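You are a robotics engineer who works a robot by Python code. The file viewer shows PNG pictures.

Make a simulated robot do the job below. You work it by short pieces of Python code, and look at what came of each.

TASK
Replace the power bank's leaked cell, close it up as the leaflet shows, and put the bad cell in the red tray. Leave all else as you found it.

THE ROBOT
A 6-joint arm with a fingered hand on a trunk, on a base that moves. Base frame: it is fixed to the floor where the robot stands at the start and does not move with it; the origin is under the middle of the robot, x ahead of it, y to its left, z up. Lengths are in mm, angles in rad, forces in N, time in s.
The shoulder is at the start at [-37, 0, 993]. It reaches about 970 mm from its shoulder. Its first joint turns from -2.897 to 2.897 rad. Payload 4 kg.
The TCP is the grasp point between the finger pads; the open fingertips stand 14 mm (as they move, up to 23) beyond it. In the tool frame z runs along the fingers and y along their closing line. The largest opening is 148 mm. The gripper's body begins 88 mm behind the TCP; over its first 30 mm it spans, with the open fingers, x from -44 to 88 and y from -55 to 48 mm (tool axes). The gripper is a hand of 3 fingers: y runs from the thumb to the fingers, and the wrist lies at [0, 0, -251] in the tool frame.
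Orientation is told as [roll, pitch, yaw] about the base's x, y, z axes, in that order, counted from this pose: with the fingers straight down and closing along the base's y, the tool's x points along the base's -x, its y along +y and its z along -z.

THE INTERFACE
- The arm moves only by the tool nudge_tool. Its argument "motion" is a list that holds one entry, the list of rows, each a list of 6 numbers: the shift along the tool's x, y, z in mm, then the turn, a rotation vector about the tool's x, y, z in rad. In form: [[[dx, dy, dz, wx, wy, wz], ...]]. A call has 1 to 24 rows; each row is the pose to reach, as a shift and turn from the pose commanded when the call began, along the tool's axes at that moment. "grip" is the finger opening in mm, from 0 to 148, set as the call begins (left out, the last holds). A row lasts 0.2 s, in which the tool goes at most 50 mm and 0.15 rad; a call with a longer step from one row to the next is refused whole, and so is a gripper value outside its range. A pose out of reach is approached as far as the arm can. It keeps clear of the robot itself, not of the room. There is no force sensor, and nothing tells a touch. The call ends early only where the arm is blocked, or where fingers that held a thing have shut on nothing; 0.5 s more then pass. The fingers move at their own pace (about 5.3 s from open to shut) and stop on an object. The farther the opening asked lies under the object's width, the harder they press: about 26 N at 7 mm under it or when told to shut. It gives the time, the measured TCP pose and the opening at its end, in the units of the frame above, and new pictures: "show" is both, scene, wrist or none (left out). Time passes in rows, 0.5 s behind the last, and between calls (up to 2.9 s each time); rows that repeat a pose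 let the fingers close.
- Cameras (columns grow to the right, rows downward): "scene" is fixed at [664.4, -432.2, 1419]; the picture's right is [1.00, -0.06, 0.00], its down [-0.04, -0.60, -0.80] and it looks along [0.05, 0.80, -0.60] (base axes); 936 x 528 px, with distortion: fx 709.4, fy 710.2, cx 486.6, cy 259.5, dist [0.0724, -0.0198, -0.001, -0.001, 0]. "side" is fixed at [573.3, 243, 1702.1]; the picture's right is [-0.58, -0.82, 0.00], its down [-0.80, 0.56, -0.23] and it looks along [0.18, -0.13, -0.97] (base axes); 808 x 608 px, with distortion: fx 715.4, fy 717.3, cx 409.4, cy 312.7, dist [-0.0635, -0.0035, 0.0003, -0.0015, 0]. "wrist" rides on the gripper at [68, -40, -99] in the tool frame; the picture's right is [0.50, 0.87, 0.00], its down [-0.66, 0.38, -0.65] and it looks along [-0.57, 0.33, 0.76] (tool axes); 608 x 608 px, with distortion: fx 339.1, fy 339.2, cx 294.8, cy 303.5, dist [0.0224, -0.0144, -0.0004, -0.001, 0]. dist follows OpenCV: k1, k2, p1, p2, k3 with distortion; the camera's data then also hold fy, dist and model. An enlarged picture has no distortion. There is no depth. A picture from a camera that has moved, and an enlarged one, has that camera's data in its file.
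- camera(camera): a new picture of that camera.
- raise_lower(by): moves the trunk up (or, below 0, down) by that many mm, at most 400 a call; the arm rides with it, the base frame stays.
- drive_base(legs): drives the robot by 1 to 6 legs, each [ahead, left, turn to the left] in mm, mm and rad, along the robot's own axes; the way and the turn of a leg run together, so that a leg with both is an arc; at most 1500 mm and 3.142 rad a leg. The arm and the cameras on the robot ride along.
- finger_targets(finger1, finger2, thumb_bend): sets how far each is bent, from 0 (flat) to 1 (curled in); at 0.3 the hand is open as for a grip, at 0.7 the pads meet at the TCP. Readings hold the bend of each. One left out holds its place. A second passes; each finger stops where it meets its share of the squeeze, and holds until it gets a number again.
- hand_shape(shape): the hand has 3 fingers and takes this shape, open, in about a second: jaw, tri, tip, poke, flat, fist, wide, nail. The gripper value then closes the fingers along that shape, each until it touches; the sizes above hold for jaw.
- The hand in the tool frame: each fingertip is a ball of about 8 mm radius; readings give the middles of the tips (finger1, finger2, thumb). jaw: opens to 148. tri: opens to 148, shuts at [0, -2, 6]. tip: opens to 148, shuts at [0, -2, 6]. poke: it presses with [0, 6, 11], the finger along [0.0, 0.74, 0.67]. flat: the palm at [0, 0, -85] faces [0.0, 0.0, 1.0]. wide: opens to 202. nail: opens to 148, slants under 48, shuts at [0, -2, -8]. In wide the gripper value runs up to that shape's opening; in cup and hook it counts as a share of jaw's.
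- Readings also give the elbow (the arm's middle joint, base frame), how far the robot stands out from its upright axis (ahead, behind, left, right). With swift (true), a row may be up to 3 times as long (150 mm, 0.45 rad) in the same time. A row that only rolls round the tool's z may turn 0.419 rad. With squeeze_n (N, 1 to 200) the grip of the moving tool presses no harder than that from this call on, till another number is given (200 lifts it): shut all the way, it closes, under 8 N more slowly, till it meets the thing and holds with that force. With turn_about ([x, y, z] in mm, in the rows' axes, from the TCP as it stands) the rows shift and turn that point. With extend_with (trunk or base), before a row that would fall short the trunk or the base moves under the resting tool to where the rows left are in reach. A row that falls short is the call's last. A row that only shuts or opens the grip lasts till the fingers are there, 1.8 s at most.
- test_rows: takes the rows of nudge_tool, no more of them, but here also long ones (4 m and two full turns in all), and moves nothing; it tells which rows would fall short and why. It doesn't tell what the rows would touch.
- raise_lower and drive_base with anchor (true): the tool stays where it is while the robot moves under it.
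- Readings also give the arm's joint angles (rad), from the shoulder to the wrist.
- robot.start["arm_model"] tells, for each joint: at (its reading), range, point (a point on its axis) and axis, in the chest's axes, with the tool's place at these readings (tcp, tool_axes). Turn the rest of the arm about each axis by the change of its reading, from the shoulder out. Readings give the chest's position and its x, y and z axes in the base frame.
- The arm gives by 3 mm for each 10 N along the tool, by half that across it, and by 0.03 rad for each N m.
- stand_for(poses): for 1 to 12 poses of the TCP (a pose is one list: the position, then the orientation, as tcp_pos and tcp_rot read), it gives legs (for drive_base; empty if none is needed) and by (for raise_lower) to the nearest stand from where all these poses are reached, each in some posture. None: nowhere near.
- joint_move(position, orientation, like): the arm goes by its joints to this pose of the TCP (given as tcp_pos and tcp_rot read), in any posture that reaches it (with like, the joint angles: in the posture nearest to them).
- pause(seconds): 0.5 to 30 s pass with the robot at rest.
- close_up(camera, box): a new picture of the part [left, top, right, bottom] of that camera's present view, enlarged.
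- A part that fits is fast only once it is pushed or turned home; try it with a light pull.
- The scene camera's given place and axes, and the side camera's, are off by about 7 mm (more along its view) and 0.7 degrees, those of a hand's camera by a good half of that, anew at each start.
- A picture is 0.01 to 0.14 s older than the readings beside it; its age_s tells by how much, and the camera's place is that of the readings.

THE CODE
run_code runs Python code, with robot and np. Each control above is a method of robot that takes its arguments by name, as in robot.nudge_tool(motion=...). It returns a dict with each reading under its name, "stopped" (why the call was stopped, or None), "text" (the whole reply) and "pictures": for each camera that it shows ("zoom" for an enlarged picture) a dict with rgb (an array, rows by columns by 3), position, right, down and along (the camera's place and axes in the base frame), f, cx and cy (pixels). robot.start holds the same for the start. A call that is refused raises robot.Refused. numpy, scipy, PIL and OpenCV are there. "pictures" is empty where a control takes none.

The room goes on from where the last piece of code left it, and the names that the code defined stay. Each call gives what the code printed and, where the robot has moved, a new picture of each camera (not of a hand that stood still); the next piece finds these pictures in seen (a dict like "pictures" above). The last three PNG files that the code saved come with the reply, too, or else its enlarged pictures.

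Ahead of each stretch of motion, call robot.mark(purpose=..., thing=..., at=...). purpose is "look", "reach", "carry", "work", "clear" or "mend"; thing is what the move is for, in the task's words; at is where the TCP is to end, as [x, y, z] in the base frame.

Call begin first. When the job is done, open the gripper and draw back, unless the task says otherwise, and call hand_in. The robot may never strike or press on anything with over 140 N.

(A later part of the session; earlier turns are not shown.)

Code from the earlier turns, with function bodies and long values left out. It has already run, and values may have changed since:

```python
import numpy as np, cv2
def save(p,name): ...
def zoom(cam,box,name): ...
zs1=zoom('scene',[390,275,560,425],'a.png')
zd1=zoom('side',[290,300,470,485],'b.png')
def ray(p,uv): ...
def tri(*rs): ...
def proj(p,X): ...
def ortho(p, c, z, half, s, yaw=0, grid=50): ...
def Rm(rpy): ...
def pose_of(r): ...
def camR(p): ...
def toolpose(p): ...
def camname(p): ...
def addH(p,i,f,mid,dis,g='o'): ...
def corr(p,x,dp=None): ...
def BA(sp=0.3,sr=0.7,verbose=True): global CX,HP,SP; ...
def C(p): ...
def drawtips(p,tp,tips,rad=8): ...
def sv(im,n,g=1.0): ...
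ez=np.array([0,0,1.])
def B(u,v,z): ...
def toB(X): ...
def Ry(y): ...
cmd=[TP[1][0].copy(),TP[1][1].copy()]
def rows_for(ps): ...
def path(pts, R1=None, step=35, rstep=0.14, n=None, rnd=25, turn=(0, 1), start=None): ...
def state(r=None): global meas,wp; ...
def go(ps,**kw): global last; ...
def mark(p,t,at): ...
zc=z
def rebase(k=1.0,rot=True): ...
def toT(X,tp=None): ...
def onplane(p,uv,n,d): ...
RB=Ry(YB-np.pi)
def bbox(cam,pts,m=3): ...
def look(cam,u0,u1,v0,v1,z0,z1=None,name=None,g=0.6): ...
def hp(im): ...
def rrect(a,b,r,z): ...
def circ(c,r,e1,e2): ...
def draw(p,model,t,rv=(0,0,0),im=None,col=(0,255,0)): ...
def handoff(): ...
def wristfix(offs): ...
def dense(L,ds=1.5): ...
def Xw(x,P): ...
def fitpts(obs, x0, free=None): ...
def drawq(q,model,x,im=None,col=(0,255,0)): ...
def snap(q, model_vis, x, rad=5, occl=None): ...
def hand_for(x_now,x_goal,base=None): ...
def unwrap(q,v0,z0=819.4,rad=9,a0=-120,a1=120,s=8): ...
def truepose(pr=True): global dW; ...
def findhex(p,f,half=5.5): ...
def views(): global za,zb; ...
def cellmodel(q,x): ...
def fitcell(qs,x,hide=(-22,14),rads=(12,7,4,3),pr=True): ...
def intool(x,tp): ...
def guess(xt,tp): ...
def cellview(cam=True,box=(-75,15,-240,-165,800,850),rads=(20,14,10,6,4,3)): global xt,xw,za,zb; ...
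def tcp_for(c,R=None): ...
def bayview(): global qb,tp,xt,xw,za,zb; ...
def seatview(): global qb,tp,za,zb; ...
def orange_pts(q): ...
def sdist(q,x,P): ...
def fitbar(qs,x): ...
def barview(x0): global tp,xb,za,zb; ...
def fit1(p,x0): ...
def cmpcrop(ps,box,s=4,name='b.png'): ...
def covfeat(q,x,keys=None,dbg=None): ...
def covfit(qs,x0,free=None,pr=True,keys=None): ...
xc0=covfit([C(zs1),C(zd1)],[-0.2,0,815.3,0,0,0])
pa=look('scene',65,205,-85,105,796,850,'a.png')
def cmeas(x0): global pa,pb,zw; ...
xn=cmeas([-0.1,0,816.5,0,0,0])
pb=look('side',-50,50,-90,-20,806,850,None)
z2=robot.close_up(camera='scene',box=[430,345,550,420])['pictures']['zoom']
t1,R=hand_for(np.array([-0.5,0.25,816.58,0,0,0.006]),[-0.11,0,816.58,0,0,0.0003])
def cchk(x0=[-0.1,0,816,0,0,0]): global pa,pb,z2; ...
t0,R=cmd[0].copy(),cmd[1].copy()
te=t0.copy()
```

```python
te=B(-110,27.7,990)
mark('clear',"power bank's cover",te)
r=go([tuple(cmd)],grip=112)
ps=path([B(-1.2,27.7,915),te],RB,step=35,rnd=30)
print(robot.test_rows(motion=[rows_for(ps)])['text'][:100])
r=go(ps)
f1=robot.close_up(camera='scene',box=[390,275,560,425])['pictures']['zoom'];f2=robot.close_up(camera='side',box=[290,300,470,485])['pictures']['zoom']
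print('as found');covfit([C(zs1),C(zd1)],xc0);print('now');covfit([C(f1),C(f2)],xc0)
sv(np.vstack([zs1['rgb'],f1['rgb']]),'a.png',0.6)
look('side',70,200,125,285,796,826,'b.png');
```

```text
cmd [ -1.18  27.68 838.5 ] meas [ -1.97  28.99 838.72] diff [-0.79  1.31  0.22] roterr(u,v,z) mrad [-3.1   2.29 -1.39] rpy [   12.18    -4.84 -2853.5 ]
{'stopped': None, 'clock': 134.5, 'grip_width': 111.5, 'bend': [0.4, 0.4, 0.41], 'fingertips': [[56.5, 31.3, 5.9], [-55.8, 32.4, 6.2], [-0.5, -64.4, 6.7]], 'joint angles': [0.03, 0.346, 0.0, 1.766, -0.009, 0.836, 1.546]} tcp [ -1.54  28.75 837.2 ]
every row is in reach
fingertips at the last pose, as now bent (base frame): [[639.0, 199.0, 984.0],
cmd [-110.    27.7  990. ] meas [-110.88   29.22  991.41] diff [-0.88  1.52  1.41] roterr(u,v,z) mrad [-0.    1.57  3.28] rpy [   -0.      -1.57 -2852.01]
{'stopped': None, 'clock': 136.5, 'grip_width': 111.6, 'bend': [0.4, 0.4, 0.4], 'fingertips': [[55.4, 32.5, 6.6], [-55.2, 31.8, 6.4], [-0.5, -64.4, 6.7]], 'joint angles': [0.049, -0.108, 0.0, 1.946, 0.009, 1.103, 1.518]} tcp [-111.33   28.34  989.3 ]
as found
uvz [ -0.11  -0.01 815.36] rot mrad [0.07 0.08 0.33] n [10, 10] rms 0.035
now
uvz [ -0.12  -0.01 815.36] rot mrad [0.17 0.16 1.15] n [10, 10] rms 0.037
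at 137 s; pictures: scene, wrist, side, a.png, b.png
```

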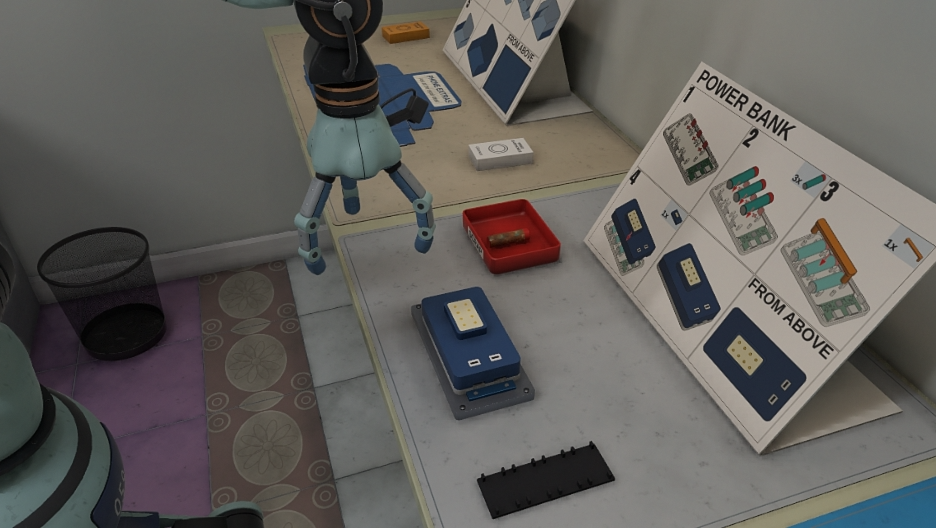

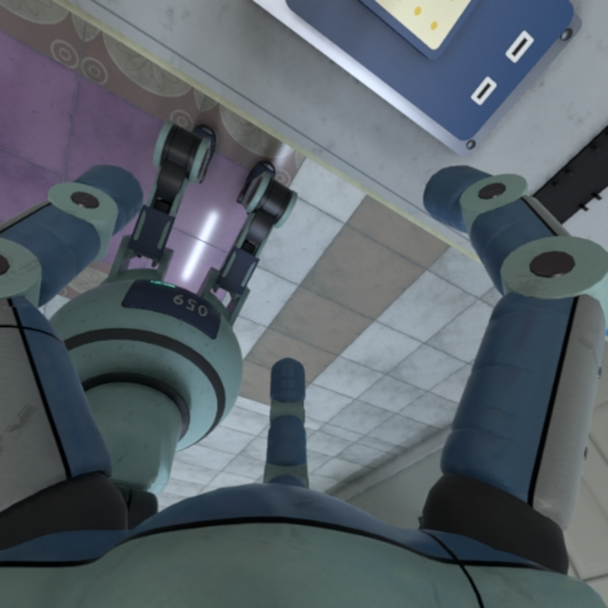

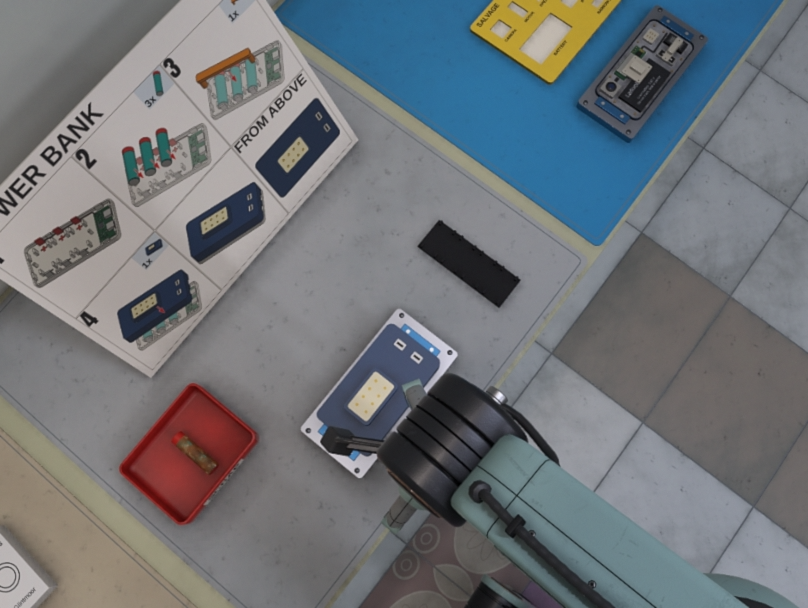

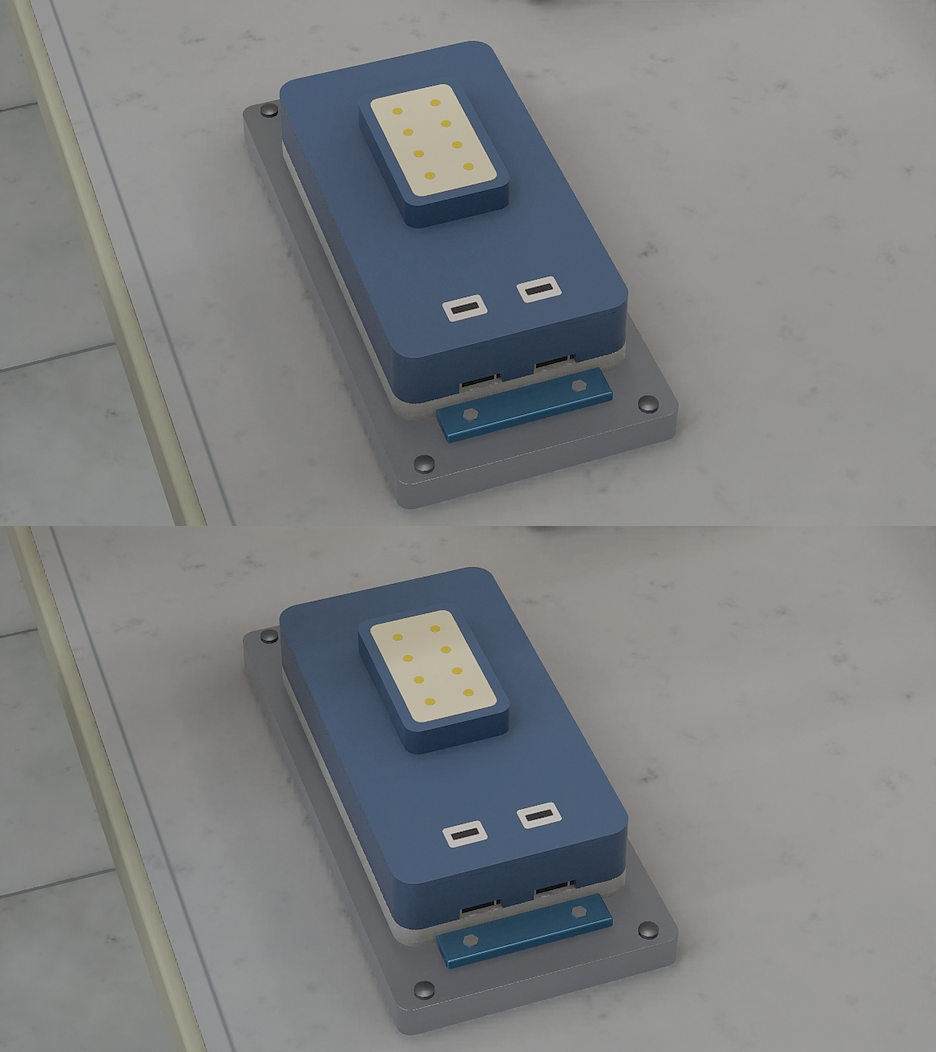

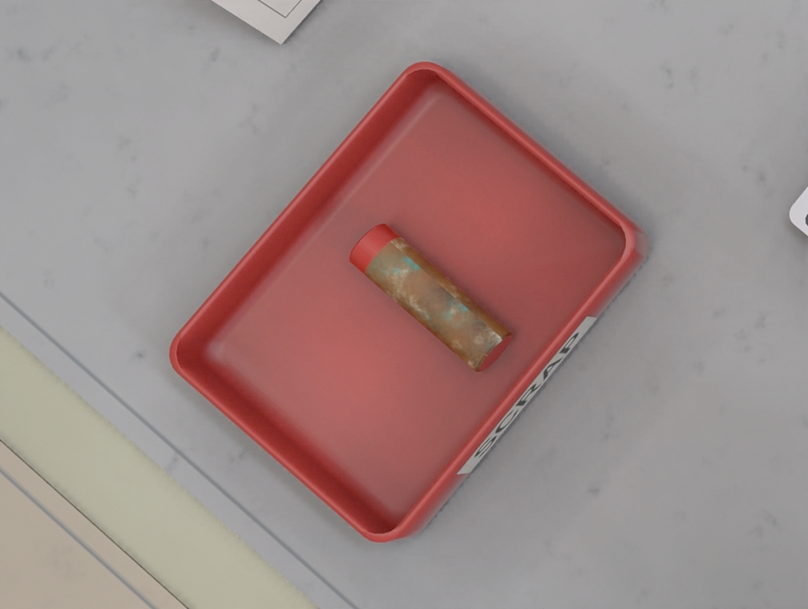

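```python
sp=robot.start['pictures'];print(sp.keys())
for c,n in (('scene','a.png'),('side','b.png')):
    if c in sp:
        p=robot.camera(camera=c)['pictures'][c]
        sv((np.vstack if c=='scene' else np.hstack)([sp[c]['rgb'],p['rgb']]),n,0.8)
```

```text
dict_keys(['scene', 'wrist', 'side'])
at 137 s; pictures: a.png, b.png
```

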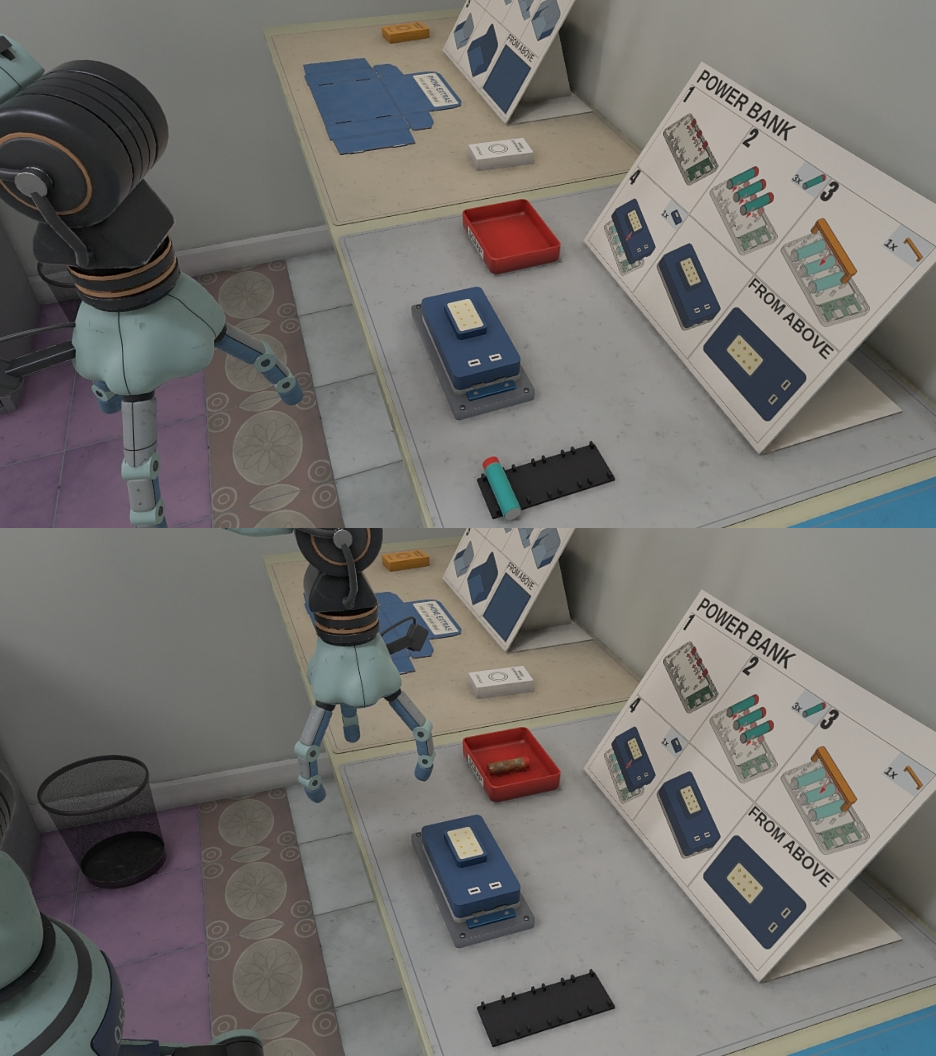

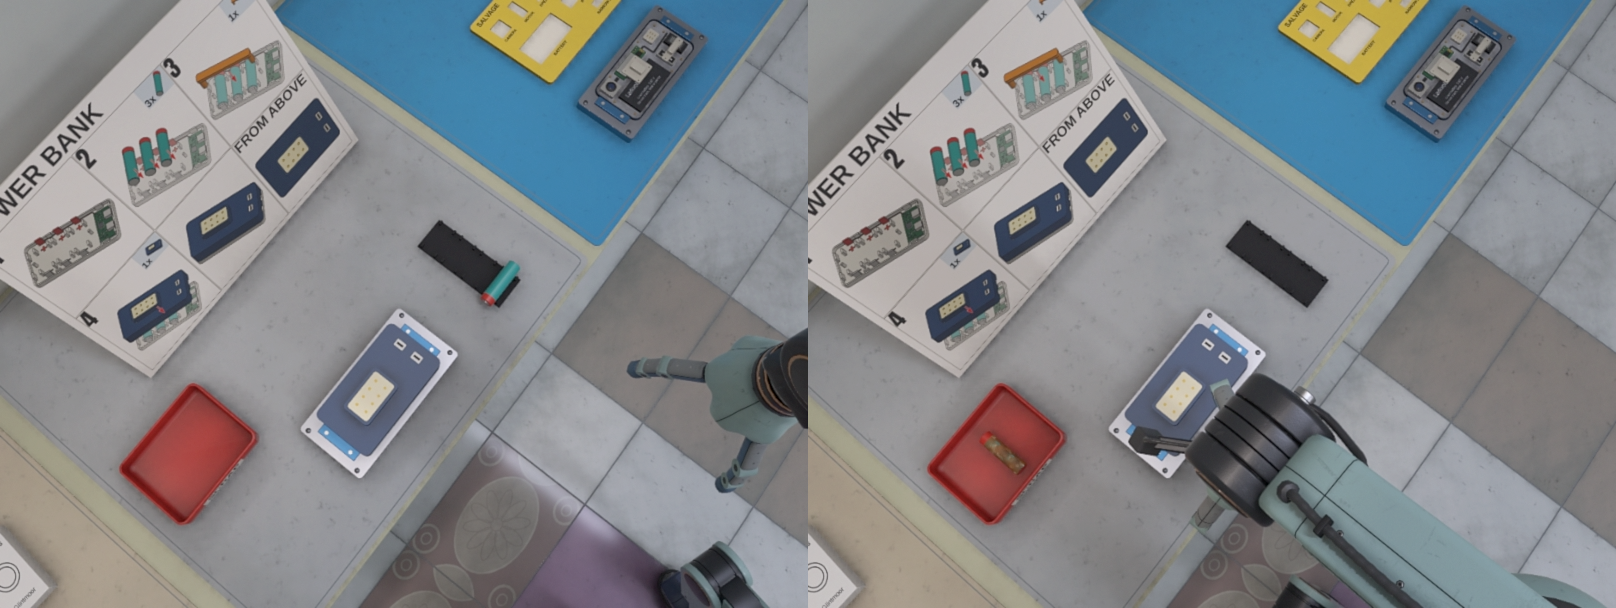

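Request:
hand_in()

```text
Handed in.
```

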